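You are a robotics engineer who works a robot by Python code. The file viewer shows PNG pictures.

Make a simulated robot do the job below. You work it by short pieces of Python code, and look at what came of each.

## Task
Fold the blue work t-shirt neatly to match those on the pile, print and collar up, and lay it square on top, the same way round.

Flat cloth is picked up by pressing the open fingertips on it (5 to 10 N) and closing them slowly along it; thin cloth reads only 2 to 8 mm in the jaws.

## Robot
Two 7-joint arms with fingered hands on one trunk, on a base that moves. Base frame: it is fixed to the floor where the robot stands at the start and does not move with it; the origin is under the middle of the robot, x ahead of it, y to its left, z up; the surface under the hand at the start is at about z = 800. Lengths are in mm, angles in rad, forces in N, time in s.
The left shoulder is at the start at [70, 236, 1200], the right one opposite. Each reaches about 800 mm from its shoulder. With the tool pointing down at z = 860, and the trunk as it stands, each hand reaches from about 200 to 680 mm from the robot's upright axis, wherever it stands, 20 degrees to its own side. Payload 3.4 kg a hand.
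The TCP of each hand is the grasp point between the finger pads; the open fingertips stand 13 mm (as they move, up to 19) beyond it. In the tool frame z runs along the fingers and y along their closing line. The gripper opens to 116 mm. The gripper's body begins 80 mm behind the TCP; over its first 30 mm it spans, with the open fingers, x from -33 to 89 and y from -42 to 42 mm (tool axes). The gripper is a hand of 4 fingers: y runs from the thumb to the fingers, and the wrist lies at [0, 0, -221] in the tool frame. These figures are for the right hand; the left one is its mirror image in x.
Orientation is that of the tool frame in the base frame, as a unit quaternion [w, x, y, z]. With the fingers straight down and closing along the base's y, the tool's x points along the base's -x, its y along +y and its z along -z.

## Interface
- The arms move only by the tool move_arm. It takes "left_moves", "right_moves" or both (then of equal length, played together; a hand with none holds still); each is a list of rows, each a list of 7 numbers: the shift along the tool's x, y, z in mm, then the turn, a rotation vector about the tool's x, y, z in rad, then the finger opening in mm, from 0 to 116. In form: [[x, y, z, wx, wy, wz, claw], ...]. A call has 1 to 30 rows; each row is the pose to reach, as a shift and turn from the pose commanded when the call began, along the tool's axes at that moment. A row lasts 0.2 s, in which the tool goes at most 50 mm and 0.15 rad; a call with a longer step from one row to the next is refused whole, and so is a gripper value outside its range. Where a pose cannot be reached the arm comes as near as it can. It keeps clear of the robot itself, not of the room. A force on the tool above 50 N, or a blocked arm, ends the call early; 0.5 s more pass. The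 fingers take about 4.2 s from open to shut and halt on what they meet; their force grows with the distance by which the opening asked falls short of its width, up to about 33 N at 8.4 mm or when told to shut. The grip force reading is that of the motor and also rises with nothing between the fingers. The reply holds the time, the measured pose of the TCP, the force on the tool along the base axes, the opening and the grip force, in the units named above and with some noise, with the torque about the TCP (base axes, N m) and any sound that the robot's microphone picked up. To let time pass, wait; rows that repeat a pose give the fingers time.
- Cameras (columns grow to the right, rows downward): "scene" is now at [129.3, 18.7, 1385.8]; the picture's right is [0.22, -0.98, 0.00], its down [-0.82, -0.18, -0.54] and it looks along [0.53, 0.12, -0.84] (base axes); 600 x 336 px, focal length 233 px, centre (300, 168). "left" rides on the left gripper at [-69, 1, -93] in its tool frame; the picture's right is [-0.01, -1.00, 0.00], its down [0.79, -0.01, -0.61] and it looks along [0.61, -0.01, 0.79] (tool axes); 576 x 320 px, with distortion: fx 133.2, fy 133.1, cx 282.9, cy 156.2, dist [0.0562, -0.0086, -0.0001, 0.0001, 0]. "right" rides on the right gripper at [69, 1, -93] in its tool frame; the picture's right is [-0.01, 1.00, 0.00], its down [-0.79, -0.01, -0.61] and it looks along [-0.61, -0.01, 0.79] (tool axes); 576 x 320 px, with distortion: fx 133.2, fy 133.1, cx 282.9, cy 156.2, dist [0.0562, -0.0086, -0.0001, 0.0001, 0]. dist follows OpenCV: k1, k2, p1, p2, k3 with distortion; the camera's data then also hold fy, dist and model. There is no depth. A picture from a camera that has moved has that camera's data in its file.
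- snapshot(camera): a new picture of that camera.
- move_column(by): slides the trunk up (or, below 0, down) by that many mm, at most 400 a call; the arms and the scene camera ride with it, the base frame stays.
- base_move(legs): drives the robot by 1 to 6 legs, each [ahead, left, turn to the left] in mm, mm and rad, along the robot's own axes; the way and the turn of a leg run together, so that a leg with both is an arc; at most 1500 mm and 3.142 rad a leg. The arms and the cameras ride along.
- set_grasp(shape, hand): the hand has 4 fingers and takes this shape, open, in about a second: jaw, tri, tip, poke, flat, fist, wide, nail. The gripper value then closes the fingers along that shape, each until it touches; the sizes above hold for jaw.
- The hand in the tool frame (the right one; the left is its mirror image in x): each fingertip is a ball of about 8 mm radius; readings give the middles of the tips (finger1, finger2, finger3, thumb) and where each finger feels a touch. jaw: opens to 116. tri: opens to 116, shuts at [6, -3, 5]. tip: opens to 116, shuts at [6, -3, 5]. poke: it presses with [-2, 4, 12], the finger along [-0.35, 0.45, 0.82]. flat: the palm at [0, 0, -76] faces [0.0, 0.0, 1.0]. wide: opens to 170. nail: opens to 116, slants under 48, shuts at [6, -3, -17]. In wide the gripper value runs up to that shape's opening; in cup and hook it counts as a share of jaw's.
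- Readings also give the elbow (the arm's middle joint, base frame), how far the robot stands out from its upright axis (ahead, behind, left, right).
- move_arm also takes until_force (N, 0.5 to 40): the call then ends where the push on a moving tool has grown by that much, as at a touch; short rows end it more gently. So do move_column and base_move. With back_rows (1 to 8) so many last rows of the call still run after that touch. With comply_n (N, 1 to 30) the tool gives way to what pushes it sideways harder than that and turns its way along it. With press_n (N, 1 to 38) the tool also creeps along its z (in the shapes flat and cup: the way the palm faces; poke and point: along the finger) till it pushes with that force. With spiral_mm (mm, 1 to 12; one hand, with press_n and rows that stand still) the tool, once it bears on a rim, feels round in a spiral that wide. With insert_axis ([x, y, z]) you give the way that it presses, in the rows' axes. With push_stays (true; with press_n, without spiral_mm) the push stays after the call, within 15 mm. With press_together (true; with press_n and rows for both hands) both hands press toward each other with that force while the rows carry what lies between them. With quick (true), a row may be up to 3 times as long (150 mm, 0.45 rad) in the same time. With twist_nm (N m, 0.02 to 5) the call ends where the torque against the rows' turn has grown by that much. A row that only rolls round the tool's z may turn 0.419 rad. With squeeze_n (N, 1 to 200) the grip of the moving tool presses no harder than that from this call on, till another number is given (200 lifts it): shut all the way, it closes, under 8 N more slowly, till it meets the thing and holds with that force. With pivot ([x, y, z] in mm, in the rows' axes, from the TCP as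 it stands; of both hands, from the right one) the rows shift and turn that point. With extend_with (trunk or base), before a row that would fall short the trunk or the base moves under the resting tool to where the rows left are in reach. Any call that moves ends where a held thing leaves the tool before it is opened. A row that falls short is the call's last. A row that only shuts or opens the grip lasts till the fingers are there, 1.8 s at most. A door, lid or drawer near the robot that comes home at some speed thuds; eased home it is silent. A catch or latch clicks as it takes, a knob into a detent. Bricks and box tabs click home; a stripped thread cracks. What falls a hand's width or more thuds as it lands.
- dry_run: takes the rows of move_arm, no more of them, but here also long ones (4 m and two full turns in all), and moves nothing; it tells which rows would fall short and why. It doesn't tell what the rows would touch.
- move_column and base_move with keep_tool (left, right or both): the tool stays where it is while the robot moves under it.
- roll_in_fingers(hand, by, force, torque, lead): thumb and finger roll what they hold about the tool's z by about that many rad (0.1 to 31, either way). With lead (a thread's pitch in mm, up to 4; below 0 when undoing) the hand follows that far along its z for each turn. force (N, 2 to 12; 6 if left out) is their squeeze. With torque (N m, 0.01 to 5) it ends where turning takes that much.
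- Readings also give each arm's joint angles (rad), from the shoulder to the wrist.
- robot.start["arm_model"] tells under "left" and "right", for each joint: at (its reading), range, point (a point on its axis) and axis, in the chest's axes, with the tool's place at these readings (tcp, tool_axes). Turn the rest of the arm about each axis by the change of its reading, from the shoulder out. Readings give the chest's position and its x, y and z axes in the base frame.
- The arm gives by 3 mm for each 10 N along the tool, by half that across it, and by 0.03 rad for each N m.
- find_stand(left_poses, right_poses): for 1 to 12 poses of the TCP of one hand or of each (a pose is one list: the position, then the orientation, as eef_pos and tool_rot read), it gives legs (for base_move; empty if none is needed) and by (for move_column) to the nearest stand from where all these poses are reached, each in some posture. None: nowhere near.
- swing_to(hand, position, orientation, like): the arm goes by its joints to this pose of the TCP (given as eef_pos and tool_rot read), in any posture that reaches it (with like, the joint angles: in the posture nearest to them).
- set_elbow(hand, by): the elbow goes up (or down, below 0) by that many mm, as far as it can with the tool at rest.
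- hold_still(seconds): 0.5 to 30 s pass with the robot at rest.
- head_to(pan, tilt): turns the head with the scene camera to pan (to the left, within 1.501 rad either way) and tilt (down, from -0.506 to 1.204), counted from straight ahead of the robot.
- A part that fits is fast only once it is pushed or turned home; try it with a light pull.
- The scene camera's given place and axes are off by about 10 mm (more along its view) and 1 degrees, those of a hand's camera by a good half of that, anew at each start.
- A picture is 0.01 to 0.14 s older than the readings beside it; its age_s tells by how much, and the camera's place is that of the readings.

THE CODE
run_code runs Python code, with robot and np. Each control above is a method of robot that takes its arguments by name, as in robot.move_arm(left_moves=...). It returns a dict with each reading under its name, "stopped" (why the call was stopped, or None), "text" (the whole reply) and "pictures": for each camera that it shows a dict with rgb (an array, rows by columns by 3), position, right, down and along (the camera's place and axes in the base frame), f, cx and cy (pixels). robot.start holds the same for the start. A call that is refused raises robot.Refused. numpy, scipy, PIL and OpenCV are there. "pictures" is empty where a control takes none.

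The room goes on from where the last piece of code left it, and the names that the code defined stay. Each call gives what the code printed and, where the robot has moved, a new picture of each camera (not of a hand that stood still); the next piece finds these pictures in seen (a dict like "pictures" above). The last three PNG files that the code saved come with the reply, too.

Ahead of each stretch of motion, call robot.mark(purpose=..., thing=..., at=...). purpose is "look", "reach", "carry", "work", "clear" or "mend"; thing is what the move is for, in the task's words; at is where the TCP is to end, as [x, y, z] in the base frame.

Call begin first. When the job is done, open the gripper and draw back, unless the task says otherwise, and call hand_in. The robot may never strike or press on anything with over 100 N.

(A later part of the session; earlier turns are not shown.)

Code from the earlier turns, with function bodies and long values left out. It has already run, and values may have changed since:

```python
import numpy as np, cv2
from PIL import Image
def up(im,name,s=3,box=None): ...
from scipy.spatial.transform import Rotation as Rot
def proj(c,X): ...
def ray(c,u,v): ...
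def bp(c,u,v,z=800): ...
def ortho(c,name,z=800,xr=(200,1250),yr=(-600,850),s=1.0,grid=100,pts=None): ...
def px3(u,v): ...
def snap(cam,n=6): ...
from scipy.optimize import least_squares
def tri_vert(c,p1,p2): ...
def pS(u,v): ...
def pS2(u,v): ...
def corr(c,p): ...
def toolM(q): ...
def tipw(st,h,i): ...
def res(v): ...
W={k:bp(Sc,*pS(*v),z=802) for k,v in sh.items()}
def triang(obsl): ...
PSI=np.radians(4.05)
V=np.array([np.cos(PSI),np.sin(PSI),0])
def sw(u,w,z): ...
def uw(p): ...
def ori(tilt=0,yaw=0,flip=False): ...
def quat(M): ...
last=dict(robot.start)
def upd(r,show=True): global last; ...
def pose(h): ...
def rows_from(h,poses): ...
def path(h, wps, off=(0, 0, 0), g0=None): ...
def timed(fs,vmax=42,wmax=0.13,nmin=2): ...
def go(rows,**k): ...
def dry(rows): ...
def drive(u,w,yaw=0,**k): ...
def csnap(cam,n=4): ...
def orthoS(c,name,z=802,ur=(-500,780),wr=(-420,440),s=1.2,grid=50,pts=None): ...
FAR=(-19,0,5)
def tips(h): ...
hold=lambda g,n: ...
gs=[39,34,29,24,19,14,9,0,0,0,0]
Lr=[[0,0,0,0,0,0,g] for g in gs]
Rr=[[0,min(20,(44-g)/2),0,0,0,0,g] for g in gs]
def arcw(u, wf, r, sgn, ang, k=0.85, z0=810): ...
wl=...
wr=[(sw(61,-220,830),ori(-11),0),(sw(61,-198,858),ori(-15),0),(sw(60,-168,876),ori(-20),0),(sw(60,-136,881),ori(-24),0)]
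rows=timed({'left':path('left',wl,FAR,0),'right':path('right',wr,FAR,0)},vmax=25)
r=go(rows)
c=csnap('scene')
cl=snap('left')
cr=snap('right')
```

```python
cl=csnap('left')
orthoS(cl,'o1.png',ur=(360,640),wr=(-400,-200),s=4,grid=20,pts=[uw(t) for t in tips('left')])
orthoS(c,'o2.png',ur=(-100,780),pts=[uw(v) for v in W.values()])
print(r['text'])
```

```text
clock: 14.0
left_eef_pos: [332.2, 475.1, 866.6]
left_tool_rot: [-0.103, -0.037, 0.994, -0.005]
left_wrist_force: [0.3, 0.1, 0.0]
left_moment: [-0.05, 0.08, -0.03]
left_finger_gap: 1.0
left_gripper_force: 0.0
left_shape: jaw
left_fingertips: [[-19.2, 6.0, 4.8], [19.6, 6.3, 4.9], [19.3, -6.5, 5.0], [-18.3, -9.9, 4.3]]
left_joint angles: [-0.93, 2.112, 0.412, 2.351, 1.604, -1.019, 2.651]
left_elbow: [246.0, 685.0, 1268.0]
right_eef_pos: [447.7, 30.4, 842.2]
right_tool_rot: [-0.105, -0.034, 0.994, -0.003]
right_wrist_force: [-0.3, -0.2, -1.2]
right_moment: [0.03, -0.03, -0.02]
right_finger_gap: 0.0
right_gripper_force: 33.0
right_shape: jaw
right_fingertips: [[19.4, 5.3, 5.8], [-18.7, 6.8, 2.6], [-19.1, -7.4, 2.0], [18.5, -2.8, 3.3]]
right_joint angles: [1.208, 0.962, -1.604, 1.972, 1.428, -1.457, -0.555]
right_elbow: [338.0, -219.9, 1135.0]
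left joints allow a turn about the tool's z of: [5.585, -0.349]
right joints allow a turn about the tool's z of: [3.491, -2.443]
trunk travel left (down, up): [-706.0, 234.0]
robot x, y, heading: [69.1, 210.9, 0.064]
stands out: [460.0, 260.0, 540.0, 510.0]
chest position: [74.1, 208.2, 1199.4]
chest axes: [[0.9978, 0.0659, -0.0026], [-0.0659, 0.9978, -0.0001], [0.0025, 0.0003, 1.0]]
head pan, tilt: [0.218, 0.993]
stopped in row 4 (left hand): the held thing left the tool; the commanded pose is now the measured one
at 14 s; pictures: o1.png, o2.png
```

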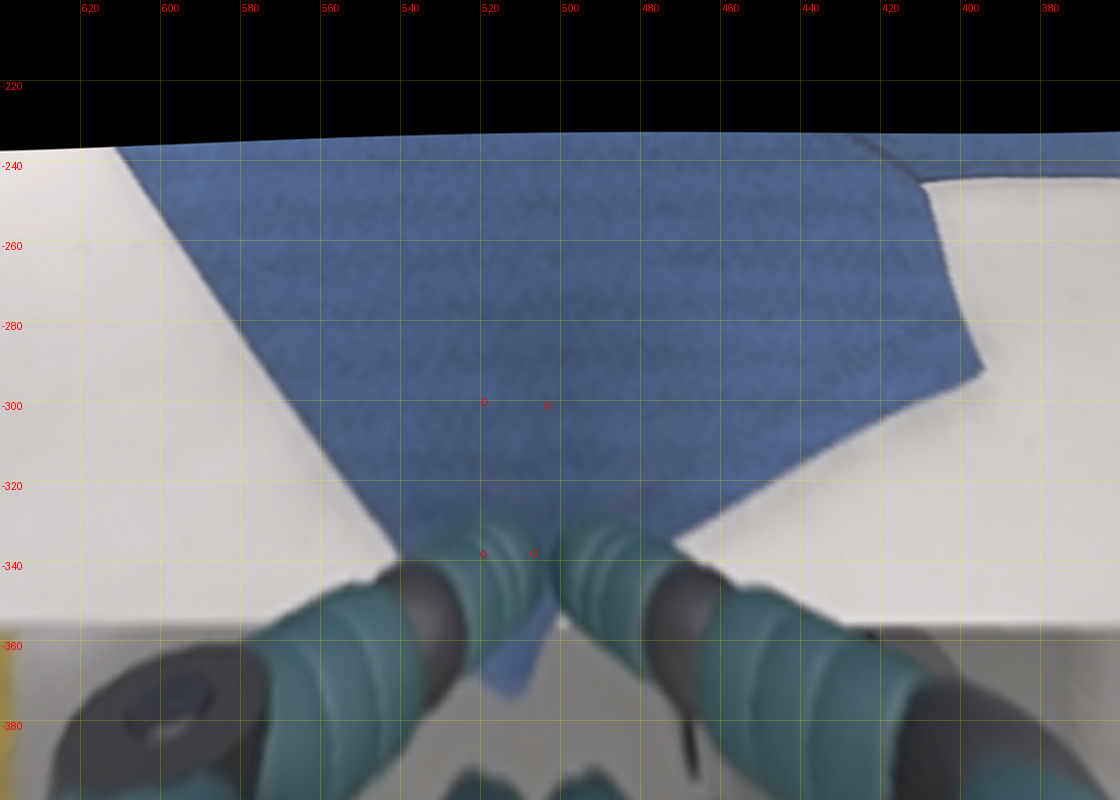

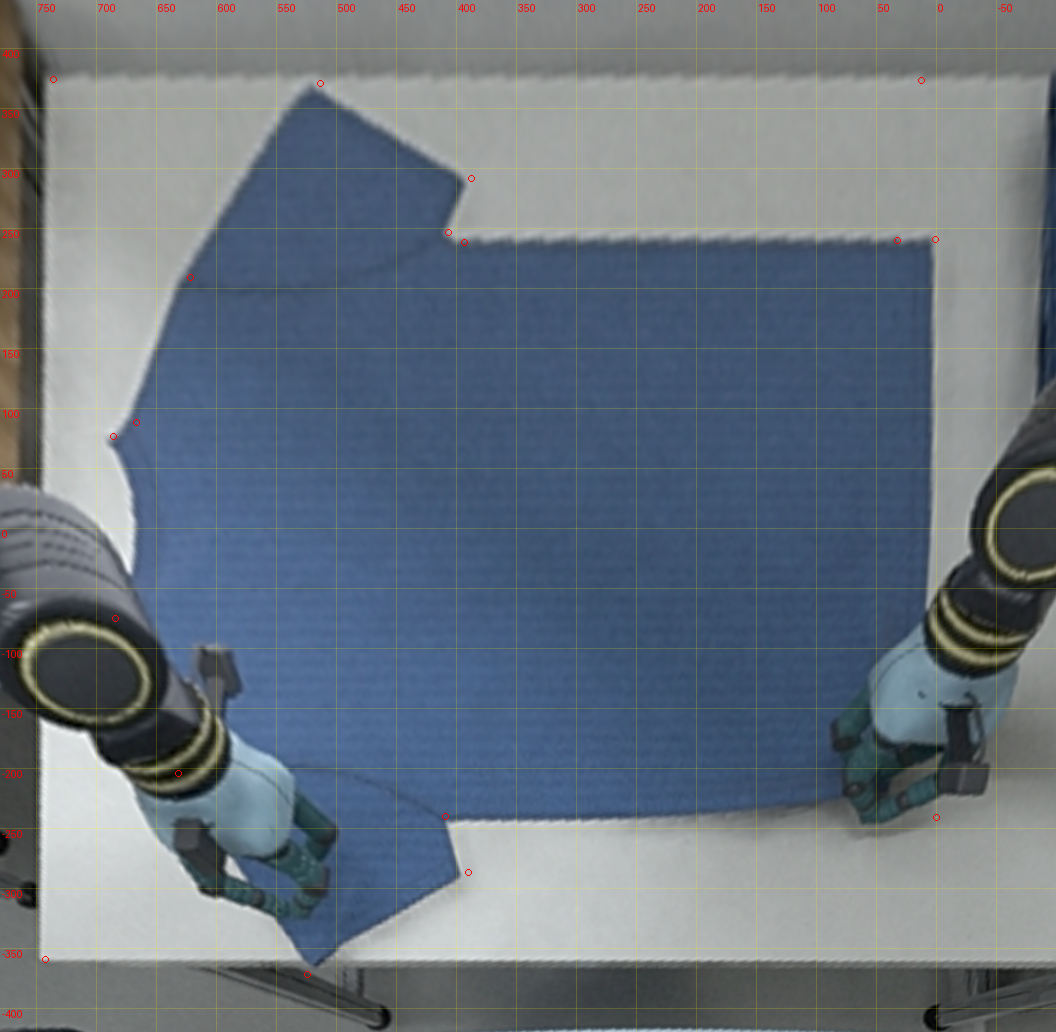

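```python
robot.mark(purpose='mend',thing='blue work t-shirt (near sleeve, pinch again)',at=sw(501,-339,817).round().tolist())
fl=path('left',[(sw(503,-317,840),ori(-9),52),(sw(501,-320,814),ori(-8),52)],off=FAR)
ps=[fl(s) for s in (0.1,0.25,0.4,0.55,0.7,0.85,1.0,1.3,1.6,1.85,2.0)]
ps=[(p,M,52) for p,M,g in ps]
r=go(dict(left_moves=rows_from('left',ps)),until_force=6)
gs=[52,52,52,52,47,42,37,32,27,22,17,12,0,0,0]
r=go(dict(left_moves=[[0,0,0,0,0,0,g] for g in gs]),press_n=6)
print(last['left_fingertips'])
cl=snap('left');c=csnap('scene')
up(cl['rgb'],'l.png',5,(160,20,420,240));up(c['rgb'],'s.png',8,(160,130,320,260))
```

```text
t 17.0 stopped None base [69.1, 210.9, 0.064] chest z 1199.4
  left uwz [ 501.1 -338.5  821.9] zax [-0.14 -0.01 -0.99] F [0.0, 0.0, 0.0] gap 52.0 gf 0.0 q [-1.105, 2.19, 0.394, 2.386, 1.309, -0.878, 2.904]
  right uwz [  60.9 -234.7  842.1] zax [-0.21 -0.01 -0.98] F [-0.4, -0.2, -1.1] gap 0.0 gf 33.1 q [1.208, 0.962, -1.604, 1.972, 1.426, -1.457, -0.553]
t 23.0 stopped None base [69.1, 210.9, 0.064] chest z 1199.4
  left uwz [ 500.5 -339.4  814.8] zax [-0.13 -0.01 -0.99] F [0.8, 0.1, 6.5] gap 12.5 gf 32.7 q [-1.136, 2.201, 0.398, 2.374, 1.279, -0.862, 2.923]
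  right uwz [  60.7 -234.7  842.1] zax [-0.21 -0.01 -0.98] F [-0.5, 0.1, -1.0] gap 0.0 gf 32.9 q [1.208, 0.962, -1.604, 1.97, 1.426, -1.457, -0.555]
[[-19.5, 6.6, 1.2], [19.1, 3.6, 1.2], [19.1, -4.9, 1.1], [-19.1, -10.2, 1.7]]
at 23 s; pictures: scene, left, l.png, s.png
```

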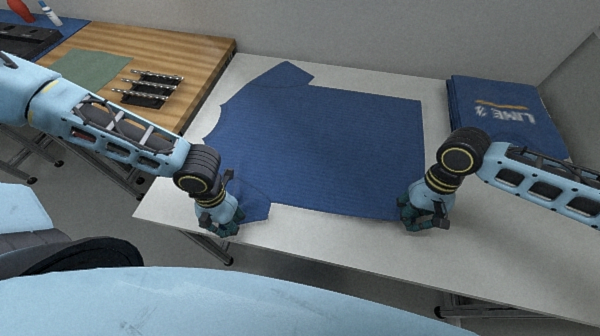

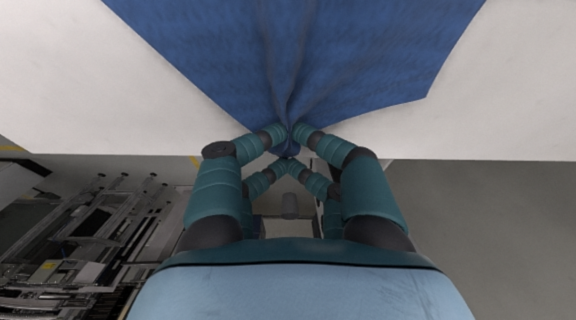

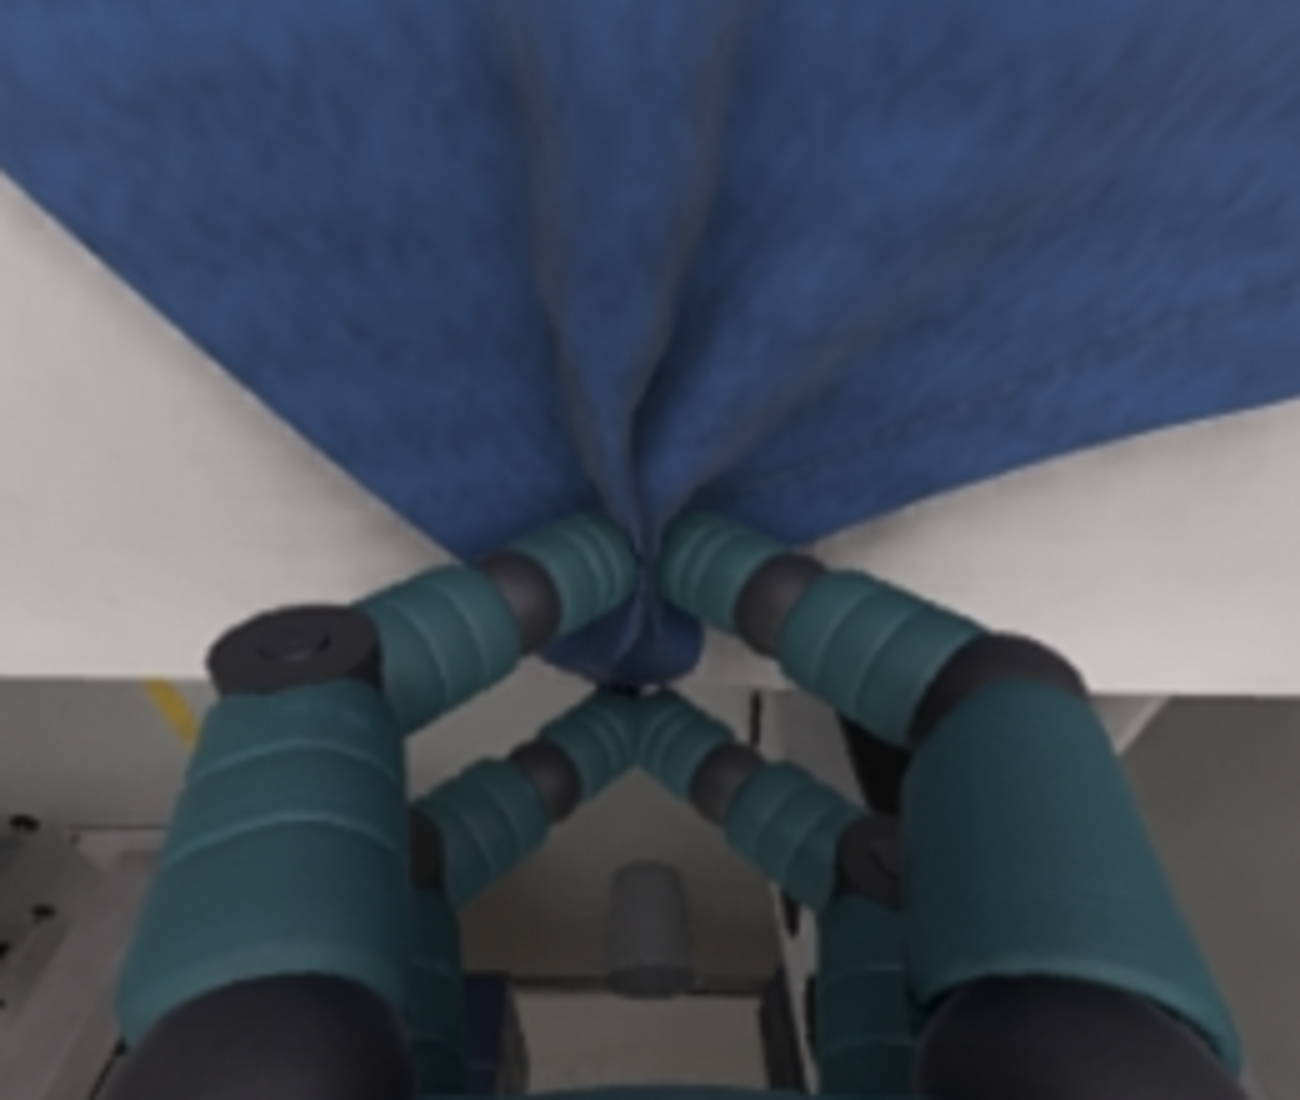

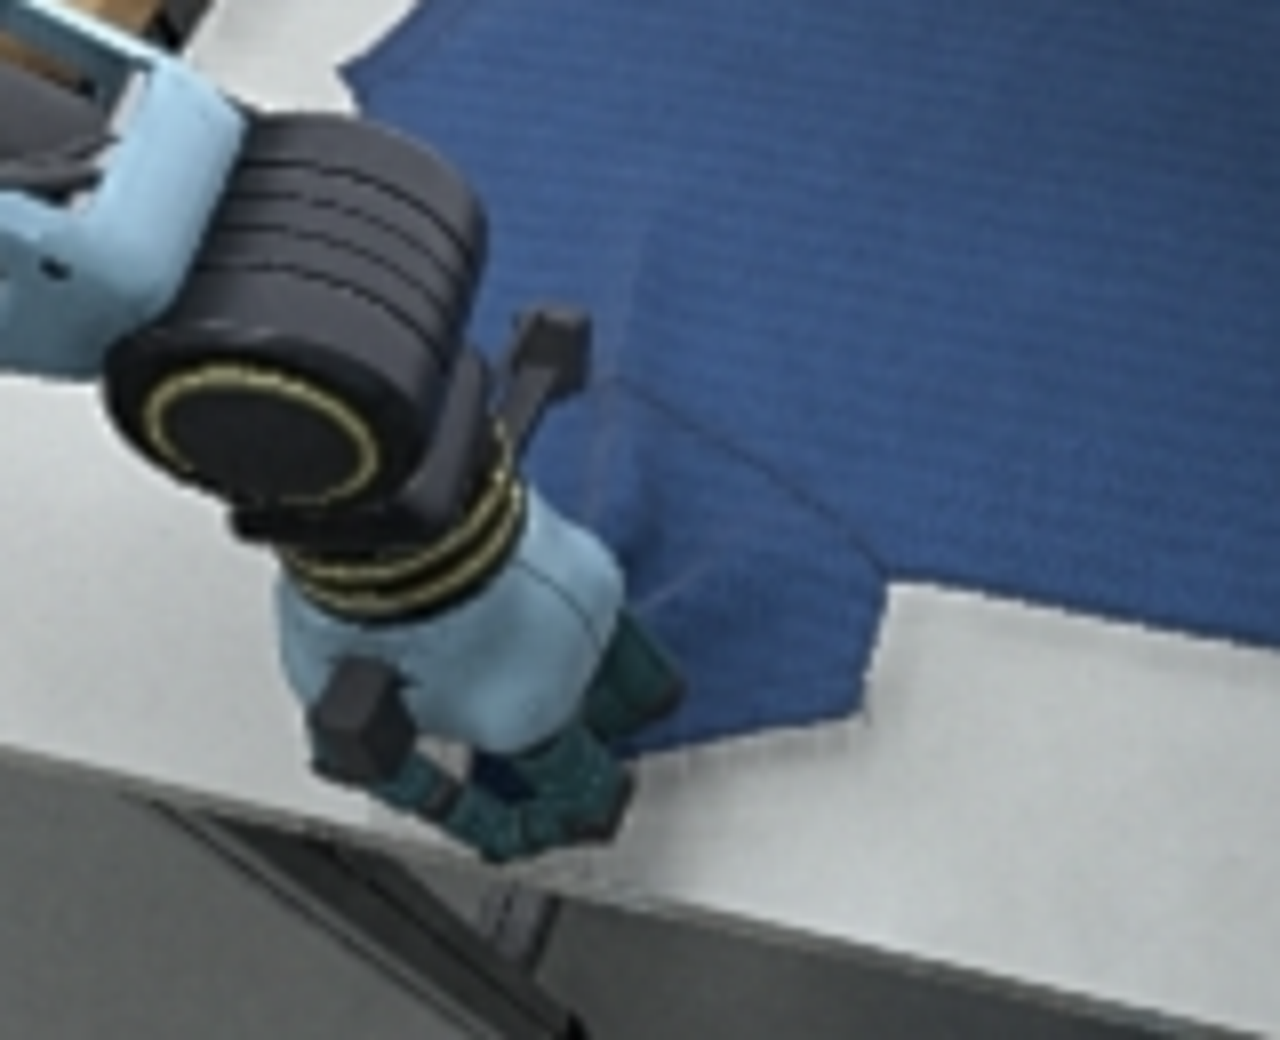

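```python
robot.mark(purpose='work',thing='blue work t-shirt (fold near side in)',at=sw(501,-145,965).round().tolist())
wl=[(sw(501,-300,848),ori(-11),0),(sw(501,-250,898),ori(-15),0),(sw(501,-188,938),ori(-20),0),(sw(501,-130,952),ori(-24),0)]
wr=[(sw(61,-212,838),ori(-13),0),(sw(61,-196,858),ori(-16),0),(sw(60,-168,876),ori(-20),0),(sw(60,-136,881),ori(-24),0)]
rows=timed({'left':path('left',wl,FAR,0),'right':path('right',wr,FAR,0)},vmax=22)
r=go(rows)
print(last['left_fingertips'],last['right_fingertips'])
c=csnap('scene');cl=snap('left');cr=snap('right')
up(c['rgb'],'s.png',5,(150,20,490,250));up(cl['rgb'],'l.png',3);up(cr['rgb'],'r.png',3)
```

```text
t 26.6 stopped None base [69.1, 210.9, 0.064] chest z 1199.7
  left uwz [ 500.1 -144.9  961.2] zax [-0.41 -0.03 -0.91] F [0.0, -0.4, 0.2] gap 12.5 gf 32.6 q [-1.129, 2.539, 0.782, 1.454, 2.267, -1.485, 2.11]
  right uwz [  60.2 -151.4  893.8] zax [-0.41 -0.03 -0.91] F [-0.1, -0.2, -0.9] gap 0.0 gf 33.0 q [1.316, 0.674, -1.513, 1.414, 1.67, -1.749, -0.82]
[[-19.5, 6.6, 1.2], [19.1, 3.6, 1.2], [19.1, -4.9, 1.1], [-19.1, -10.2, 1.7]] [[19.4, 5.3, 5.8], [-18.7, 6.8, 2.6], [-19.1, -7.4, 2.0], [18.5, -2.8, 3.3]]
at 27 s; pictures: scene, right, left, s.png, l.png, r.png
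```

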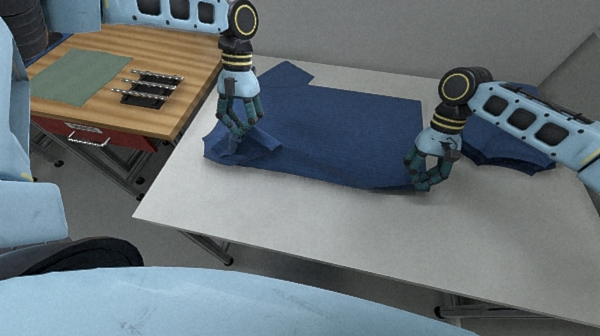

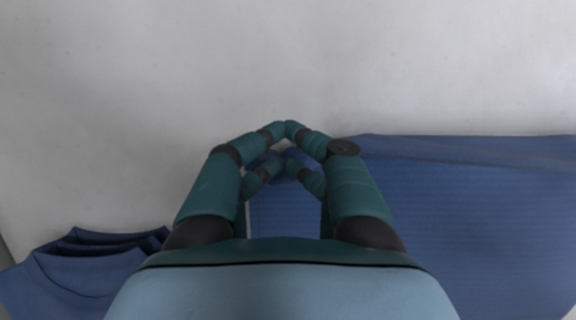

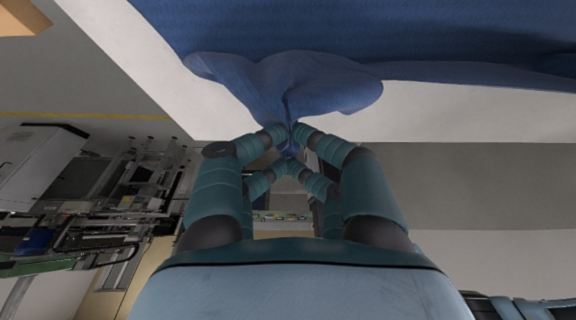

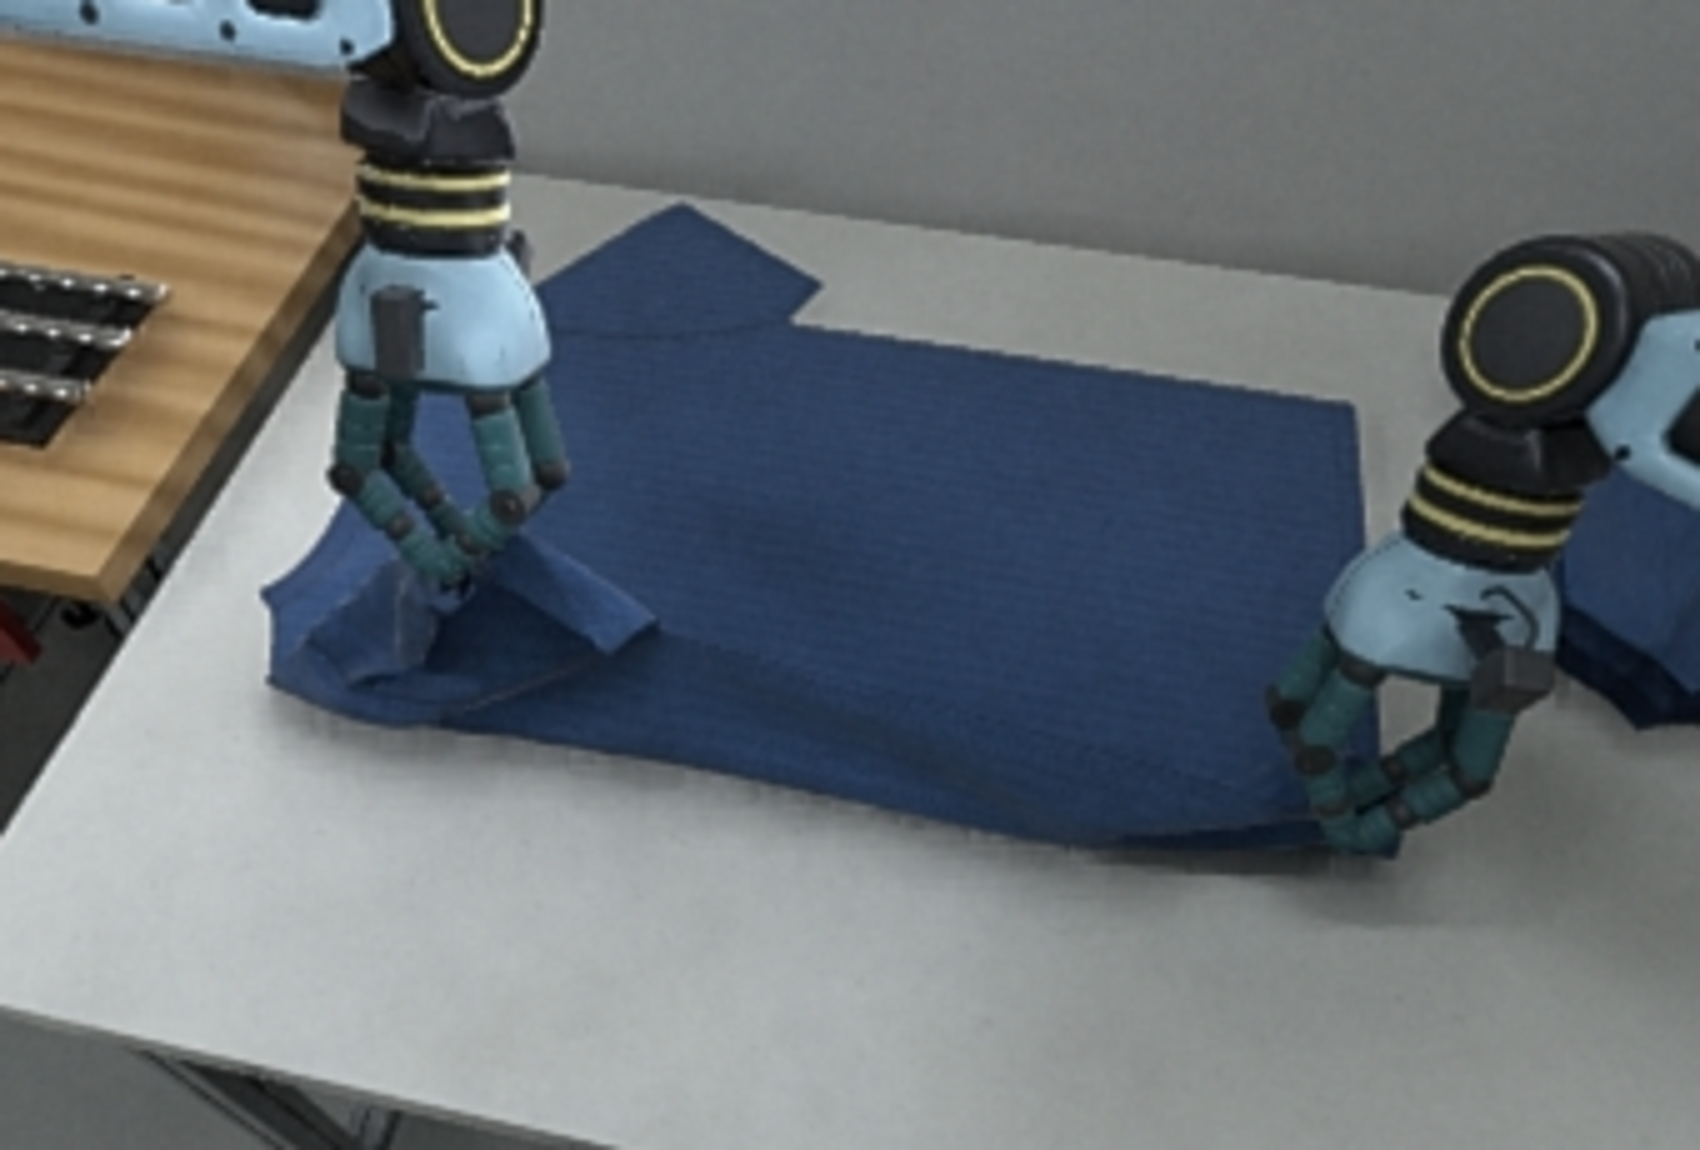

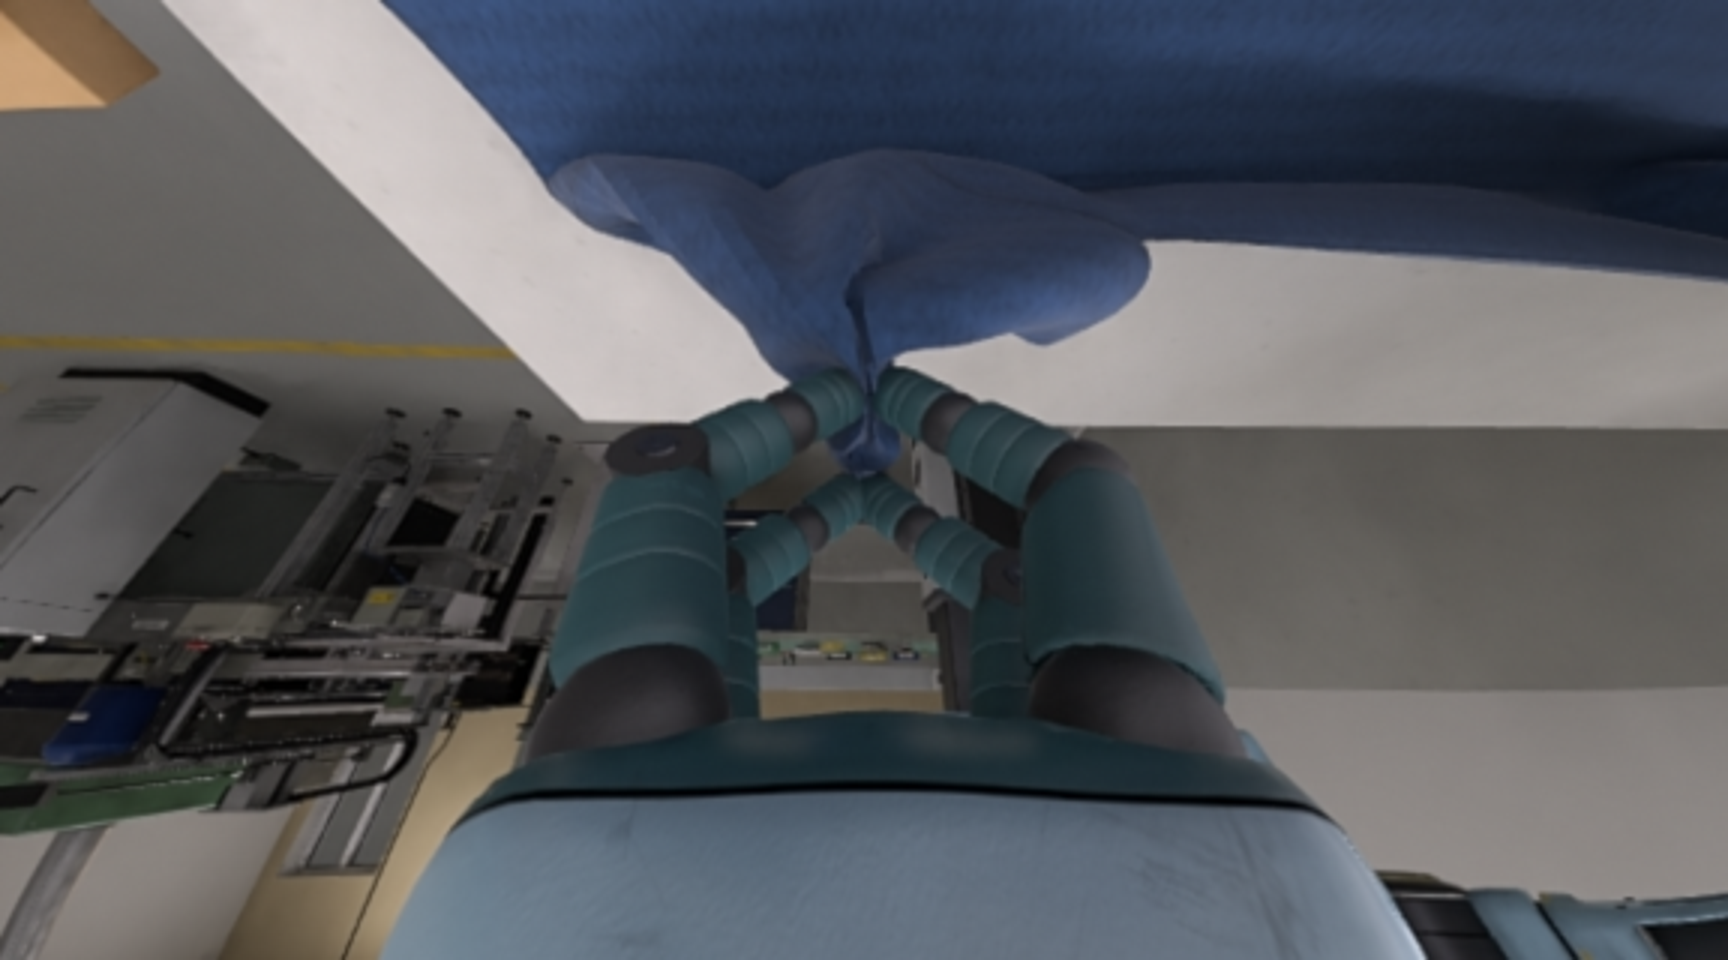

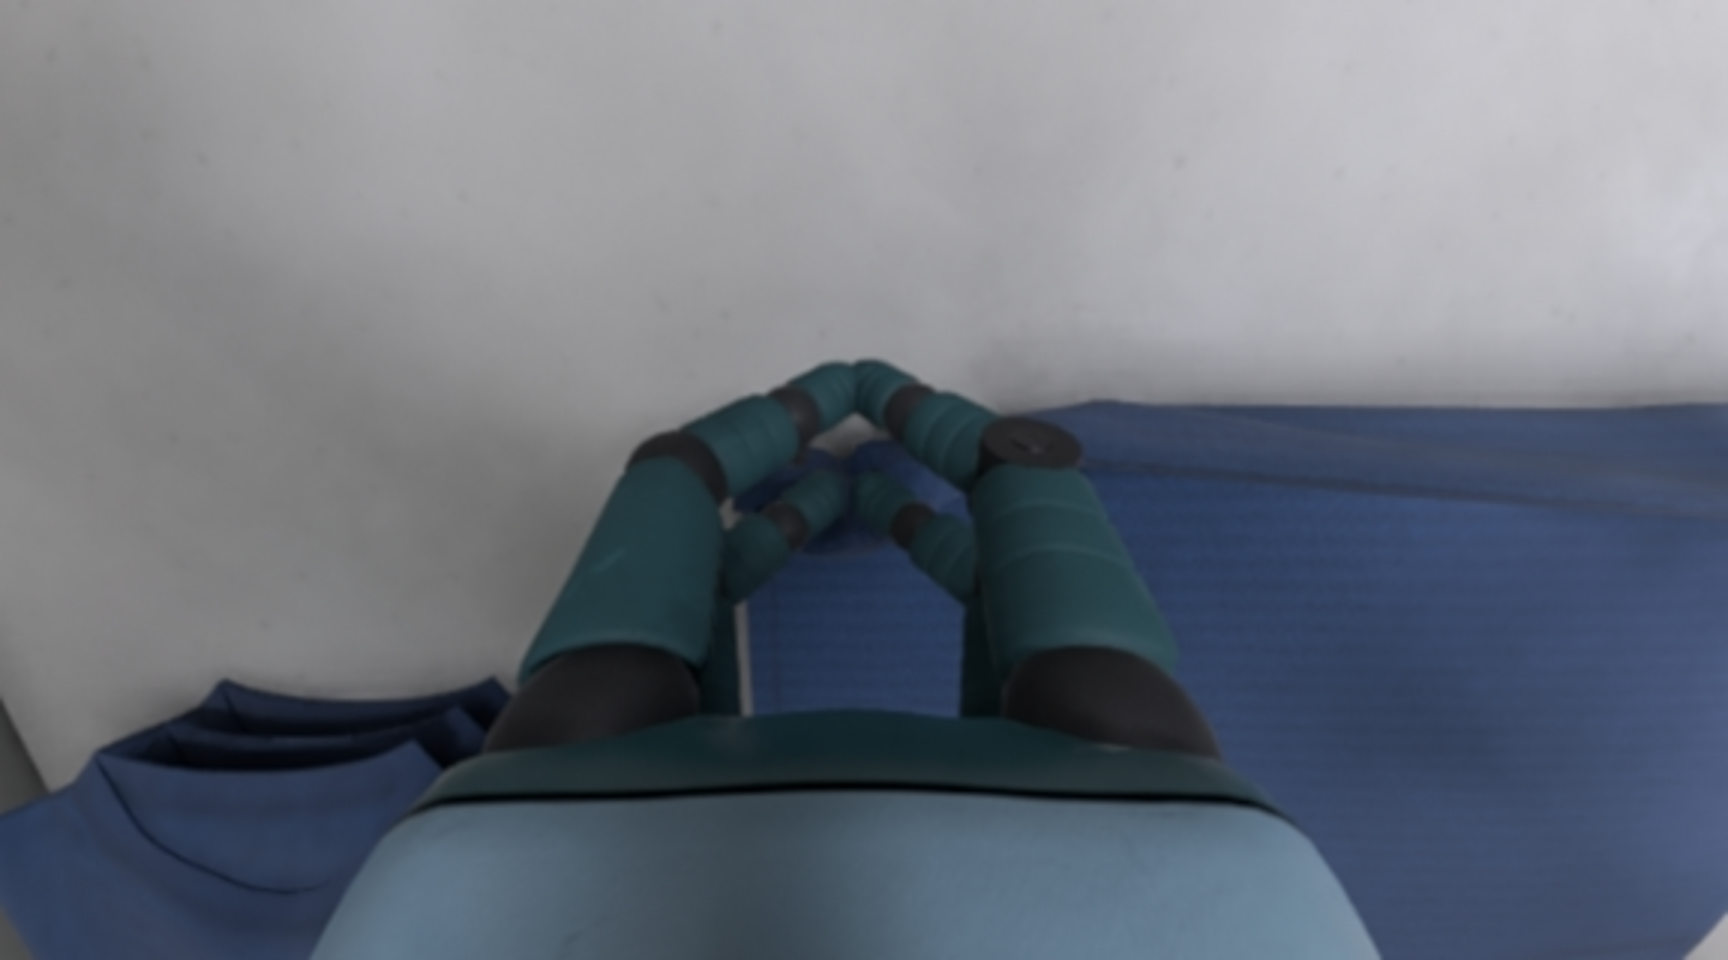

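```python
robot.mark(purpose='work',thing='blue work t-shirt (fold near side in)',at=list(last['left_eef_pos']))
r=drive(266,-378,keep_tool='both')
c=csnap('scene'); up(c['rgb'],'s.png',3)
```

```text
leg [221.48101981245532, -1.1677852485285034, 0.0066858347057703466]
t 31.8 stopped None base [293.5, 221.8, 0.07] chest z 1200.3
  left uwz [ 500.  -146.6  961.5] zax [-0.41 -0.03 -0.91] F [0.1, -0.4, 0.0] gap 12.5 gf 33.0 q [-0.716, 2.026, 0.522, 2.436, 2.004, -1.367, 2.567]
  right uwz [  59.4 -154.5  893.3] zax [-0.41 -0.03 -0.91] F [0.4, 0.1, -1.1] gap 0.0 gf 33.2 q [1.187, 1.176, -1.593, 2.393, 1.585, -1.571, -0.356]
at 32 s; pictures: scene, right, s.png
```

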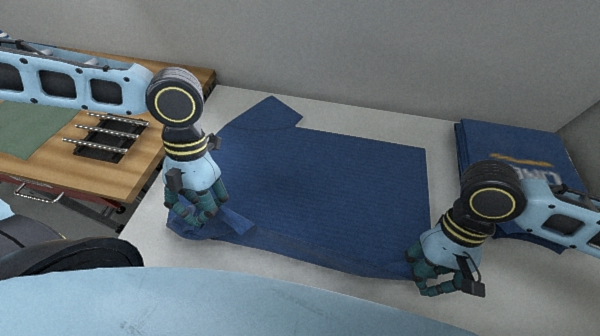

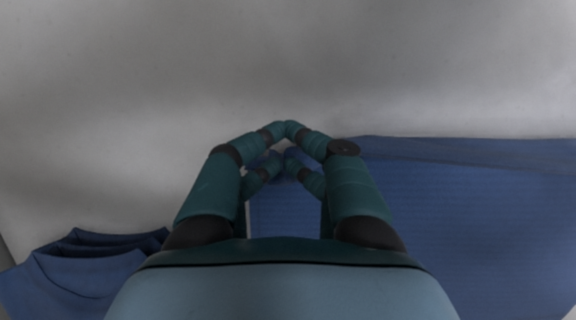

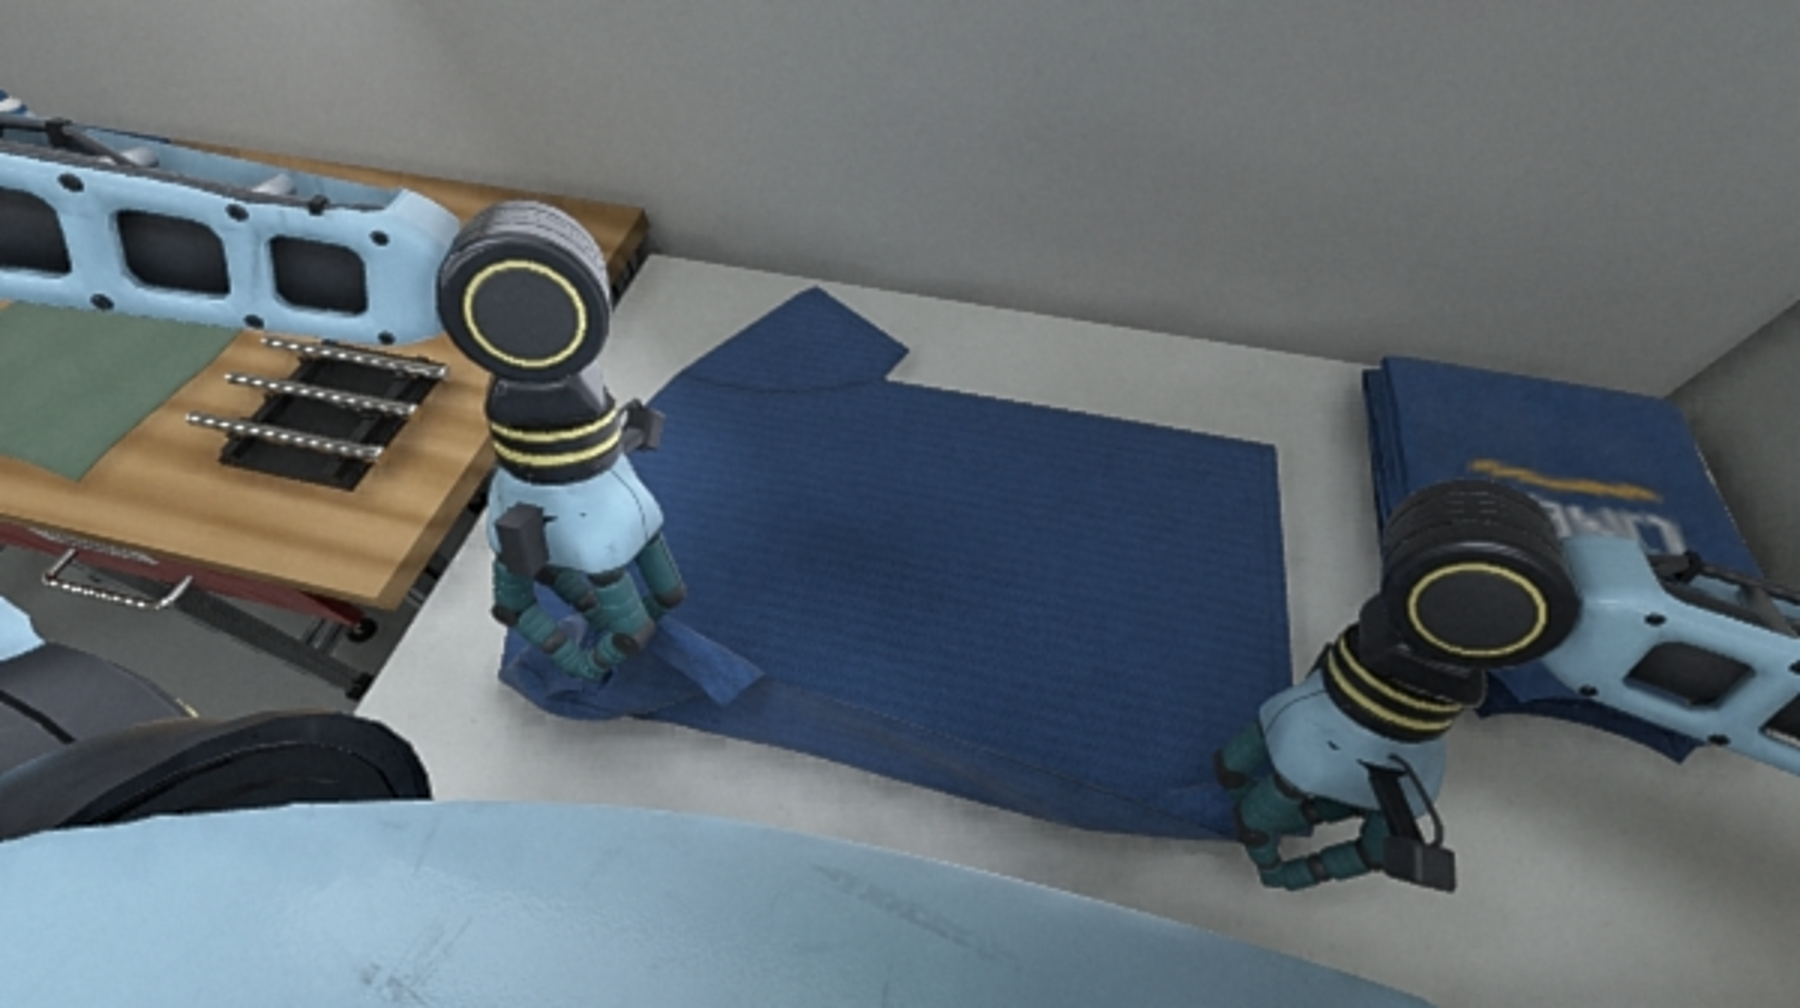

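```python
wl=[(sw(501,-70,935),ori(-31),0),(sw(502,-15,890),ori(-38),0),(sw(503,20,836),ori(-44),0)]
wr=[(sw(59,-108,874),ori(-34),0),(sw(58,-82,856),ori(-44),0),(sw(57,-66,830),ori(-52),0)]
rows=timed({'left':path('left',wl,FAR,0),'right':path('right',wr,FAR,0)},vmax=22); dry(rows)
```

```text
{'left_moves': 11, 'right_moves': 11} left hand would fall short: row 8, 9, 10, 11 (row 8: joint 1, 2 at its end (1 is at the shoulder); short by 15.0 mm and 0.017 rad; another posture of the arm reaches the last pose; with extend_with the robot looks for a place from which the rows are in reach)
left fingertips at the last pose, as now bent (base frame): [[673.0, 496.0, 839.0], [645.0, 492.0, 865.0], [646.0, 483.0, 865.0], [673.0, 479.0, 838.0]]
right fingertips at the last pose, as now bent (base frame): [[592.0, 42.0, 859.0], [618.0, 45.0, 832.0], [619.0, 30.0, 832.0], [594.0, 34.0, 860.0]]
at 32 s; pictures: scene
```

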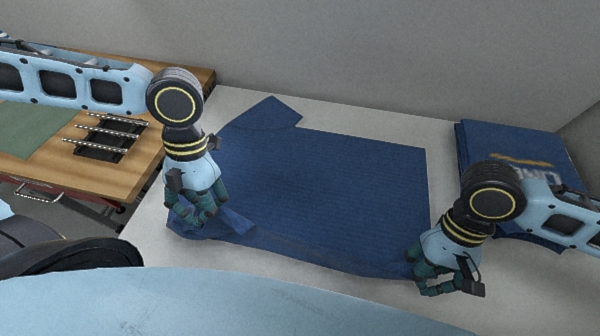

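```python
for t in (-38,-34,-30,-26):
    wl=[(sw(501,-70,935),ori(-24+(t+24)*.4),0),(sw(502,-15,890),ori(-24+(t+24)*.8),0),(sw(503,22,830),ori(t),0)]
    rows=timed({'left':path('left',wl,FAR,0),'right':path('right',wr,FAR,0)},vmax=22); print(t,robot.dry_run(**rows)['text'].split('\n')[0])
```

```text
-38 left hand would fall short: row 9, 10, 11, 12 (row 9: joint 1, 2 at its end (1 is at the shoulder); short by 14.0 mm and 0.017 rad; another posture of the arm reaches the last pose; with extend_with the robot looks for a place from which the rows are in reach)
-34 left hand would fall short: row 9, 10, 11 (row 9: joint 1, 2 at its end (1 is at the shoulder); short by 20.0 mm and 0.017 rad; another posture of the arm reaches the last pose; with extend_with the robot looks for a place from which the rows are in reach)
-30 left hand would fall short: row 9, 10, 11 (row 9: joint 1, 2 at its end (1 is at the shoulder); short by 8.0 mm and 0.0 rad; another posture of the arm reaches the last pose; with extend_with the robot looks for a place from which the rows are in reach)
-26 left hand would fall short: row 10, 11 (row 10: joint 1, 2 at its end (1 is at the shoulder); short by 12.0 mm and 0.0 rad; another posture of the arm reaches the last pose; with extend_with the robot looks for a place from which the rows are in reach)
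at 32 s; pictures: scene
```

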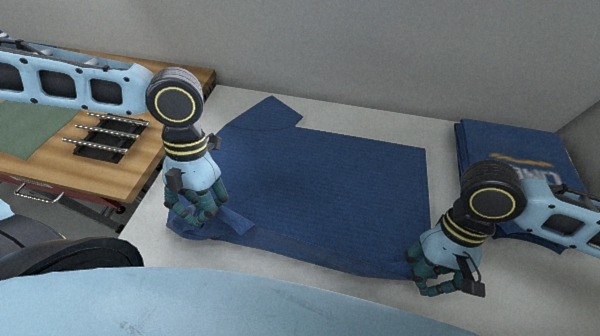

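```python
AM=robot.start['arm_model']
def fk(h,q,all=False):
    m=AM[h]; Rm=np.eye(3); t=np.zeros(3); pts=[]
    for i in range(7):
        a=np.array(m['axis'][i]); a=a/np.linalg.norm(a); p=np.array(m['point'][i]); pts.append(Rm@p+t)
        Ri=Rot.from_rotvec(a*(q[i]-m['at'][i])).as_matrix()
        t=t+Rm@(p-Ri@p); Rm=Rm@Ri
    A=np.array(m['tool_axes']).T
    return (Rm@np.array(m['tcp'])+t,Rm@A,pts) if all else (Rm@np.array(m['tcp'])+t,Rm@A)
def chest(u,w,z=1200,yaw=0): return sw(u,w,z)+2.5*V,Rot.from_euler('z',PSI+np.radians(yaw)).as_matrix()
def ik(h,p,M,ch,q0,marg=0.05,wq=3.):
    lo,hi=np.array(AM[h]['range']).T; cp,cM=ch; pl=cM.T@(p-cp); Ml=cM.T@M
    q0=np.clip(q0,lo+marg+1e-3,hi-marg-1e-3)
    def f(q):
        a,B=fk(h,q); return np.r_[a-pl,200*Rot.from_matrix(Ml.T@B).as_rotvec(),wq*(q-q0)]
    o=least_squares(f,q0,bounds=(lo+marg,hi-marg),max_nfev=60); return o.x,np.linalg.norm(o.fun[:6])
cM=np.array(last['chest axes']).T; cp=np.array(last['chest position'])
for h in('left','right'):
    a,B=fk(h,last[h+'_joint angles']); print(h,(cp+cM@a).round(),last[h+'_eef_pos'])
def tcp(pt,M,off): return pt-M@np.array(off,float)
ql=np.array(last['left_joint angles']); qr=np.array(last['right_joint angles'])
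for w,z in [(-378,1200),(-378,1100),(-378,1060),(-330,1200),(-330,1100)]:
    out=[]
    for t in(-24,-35,-44):
        q,e=ik('left',tcp(sw(503,22,828),ori(t),FAR),ori(t),chest(266,w,z),ql); out.append((t,round(e)))
    q,e=ik('right',tcp(sw(57,-66,825),ori(-52),FAR),ori(-52),chest(266,w,z),qr)
    q2,e2=ik('left',*pose('left'),chest(266,w,z),ql);q3,e3=ik('right',*pose('right'),chest(266,w,z),qr)
    print(w,z,out,'right',round(e),q.round(2),'now',round(e2),round(e3))
```

```text
left [503. 473. 962.] [504.5, 474.4, 961.5]
right [526.  33. 894.] [527.7, 34.3, 893.3]
-378 1200 [(-24, 24), (-35, 48), (-44, 69)] right 0 [ 1.08  0.72 -1.58  1.48  1.87 -1.86 -0.77] now 0 0
-378 1100 [(-24, 0), (-35, 6), (-44, 27)] right 0 [ 1.29  0.83 -1.58  1.69  2.07 -1.96 -0.61] now 0 1
-378 1060 [(-24, 0), (-35, 0), (-44, 15)] right 0 [ 1.46  0.85 -1.68  1.74  2.2  -1.96 -0.59] now 0 0
-330 1200 [(-24, 7), (-35, 29), (-44, 50)] right 0 [ 1.05  0.84 -1.62  1.7   1.87 -1.78 -0.68] now 27 15
-330 1100 [(-24, 0), (-35, 0), (-44, 4)] right 0 [ 1.21  0.94 -1.53  1.91  2.06 -1.91 -0.51] now 26 34
at 32 s; pictures: none, as the robot has not moved
```

```python
r=upd(robot.move_column(by=-130,keep_tool='both'))
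wl=[(sw(501,-70,935),ori(-30),0),(sw(502,-15,890),ori(-35),0),(sw(503,20,834),ori(-38),0)]
wr=[(sw(59,-108,874),ori(-33),0),(sw(58,-82,856),ori(-42),0),(sw(57,-66,829),ori(-50),0)]
rows=timed({'left':path('left',wl,FAR,0),'right':path('right',wr,FAR,0)},vmax=22); dry(rows)
```

```text
t 34.1 stopped None base [293.3, 221.8, 0.07] chest z 1072.5
  left uwz [ 500.4 -146.7  962.2] zax [-0.41 -0.03 -0.91] F [0.0, -0.4, 0.1] gap 12.5 gf 32.6 q [-0.4, 1.974, 0.707, 2.386, 2.381, -1.709, 2.583]
  right uwz [  59.1 -154.5  894.2] zax [-0.41 -0.03 -0.91] F [0.0, 0.0, -0.9] gap 0.0 gf 32.7 q [1.457, 1.21, -1.354, 2.471, 2.039, -1.791, -0.246]
{'left_moves': 11, 'right_moves': 11} every row is in reach
left fingertips at the last pose, as now bent (base frame): [[672.0, 496.0, 836.0], [643.0, 491.0, 860.0], [643.0, 482.0, 860.0], [673.0, 479.0, 836.0]]
right fingertips at the last pose, as now bent (base frame): [[591.0, 42.0, 856.0], [618.0, 46.0, 830.0], [619.0, 31.0, 830.0], [593.0, 34.0, 858.0]]
at 34 s; pictures: scene
```

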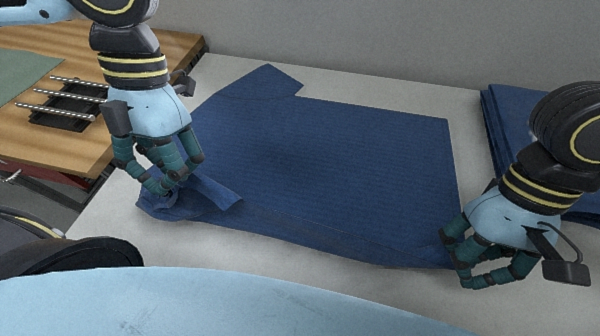

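```python
robot.mark(purpose='work',thing='blue work t-shirt (fold near side in)',at=sw(503,8,850).round().tolist())
r=go(rows)
c=csnap('scene');cl=csnap('left');cr=csnap('right')
up(c['rgb'],'s.png',3); orthoS(c,'o1.png',z=806,ur=(-150,780),wr=(-260,420),s=1.6,pts=[uw(v) for v in W.values()])
Image.fromarray(np.vstack([cl['rgb'],cr['rgb']])).resize((1440,1600),Image.BICUBIC).save('h.png')
```

```text
t 36.9 stopped None base [293.3, 221.8, 0.07] chest z 1069.6
  left uwz [502.7   7.9 849. ] zax [-0.61 -0.05 -0.79] F [0.3, -0.6, 0.4] gap 12.5 gf 32.9 q [-1.082, 2.515, 0.714, 1.555, 2.403, -1.621, 2.119]
  right uwz [ 57.3 -74.6 846. ] zax [-0.76 -0.05 -0.64] F [0.5, 0.2, -2.3] gap 0.0 gf 32.5 q [1.449, 0.867, -1.663, 1.773, 2.161, -1.93, -0.583]
at 37 s; pictures: scene, right, left, s.png, o1.png, h.png
```

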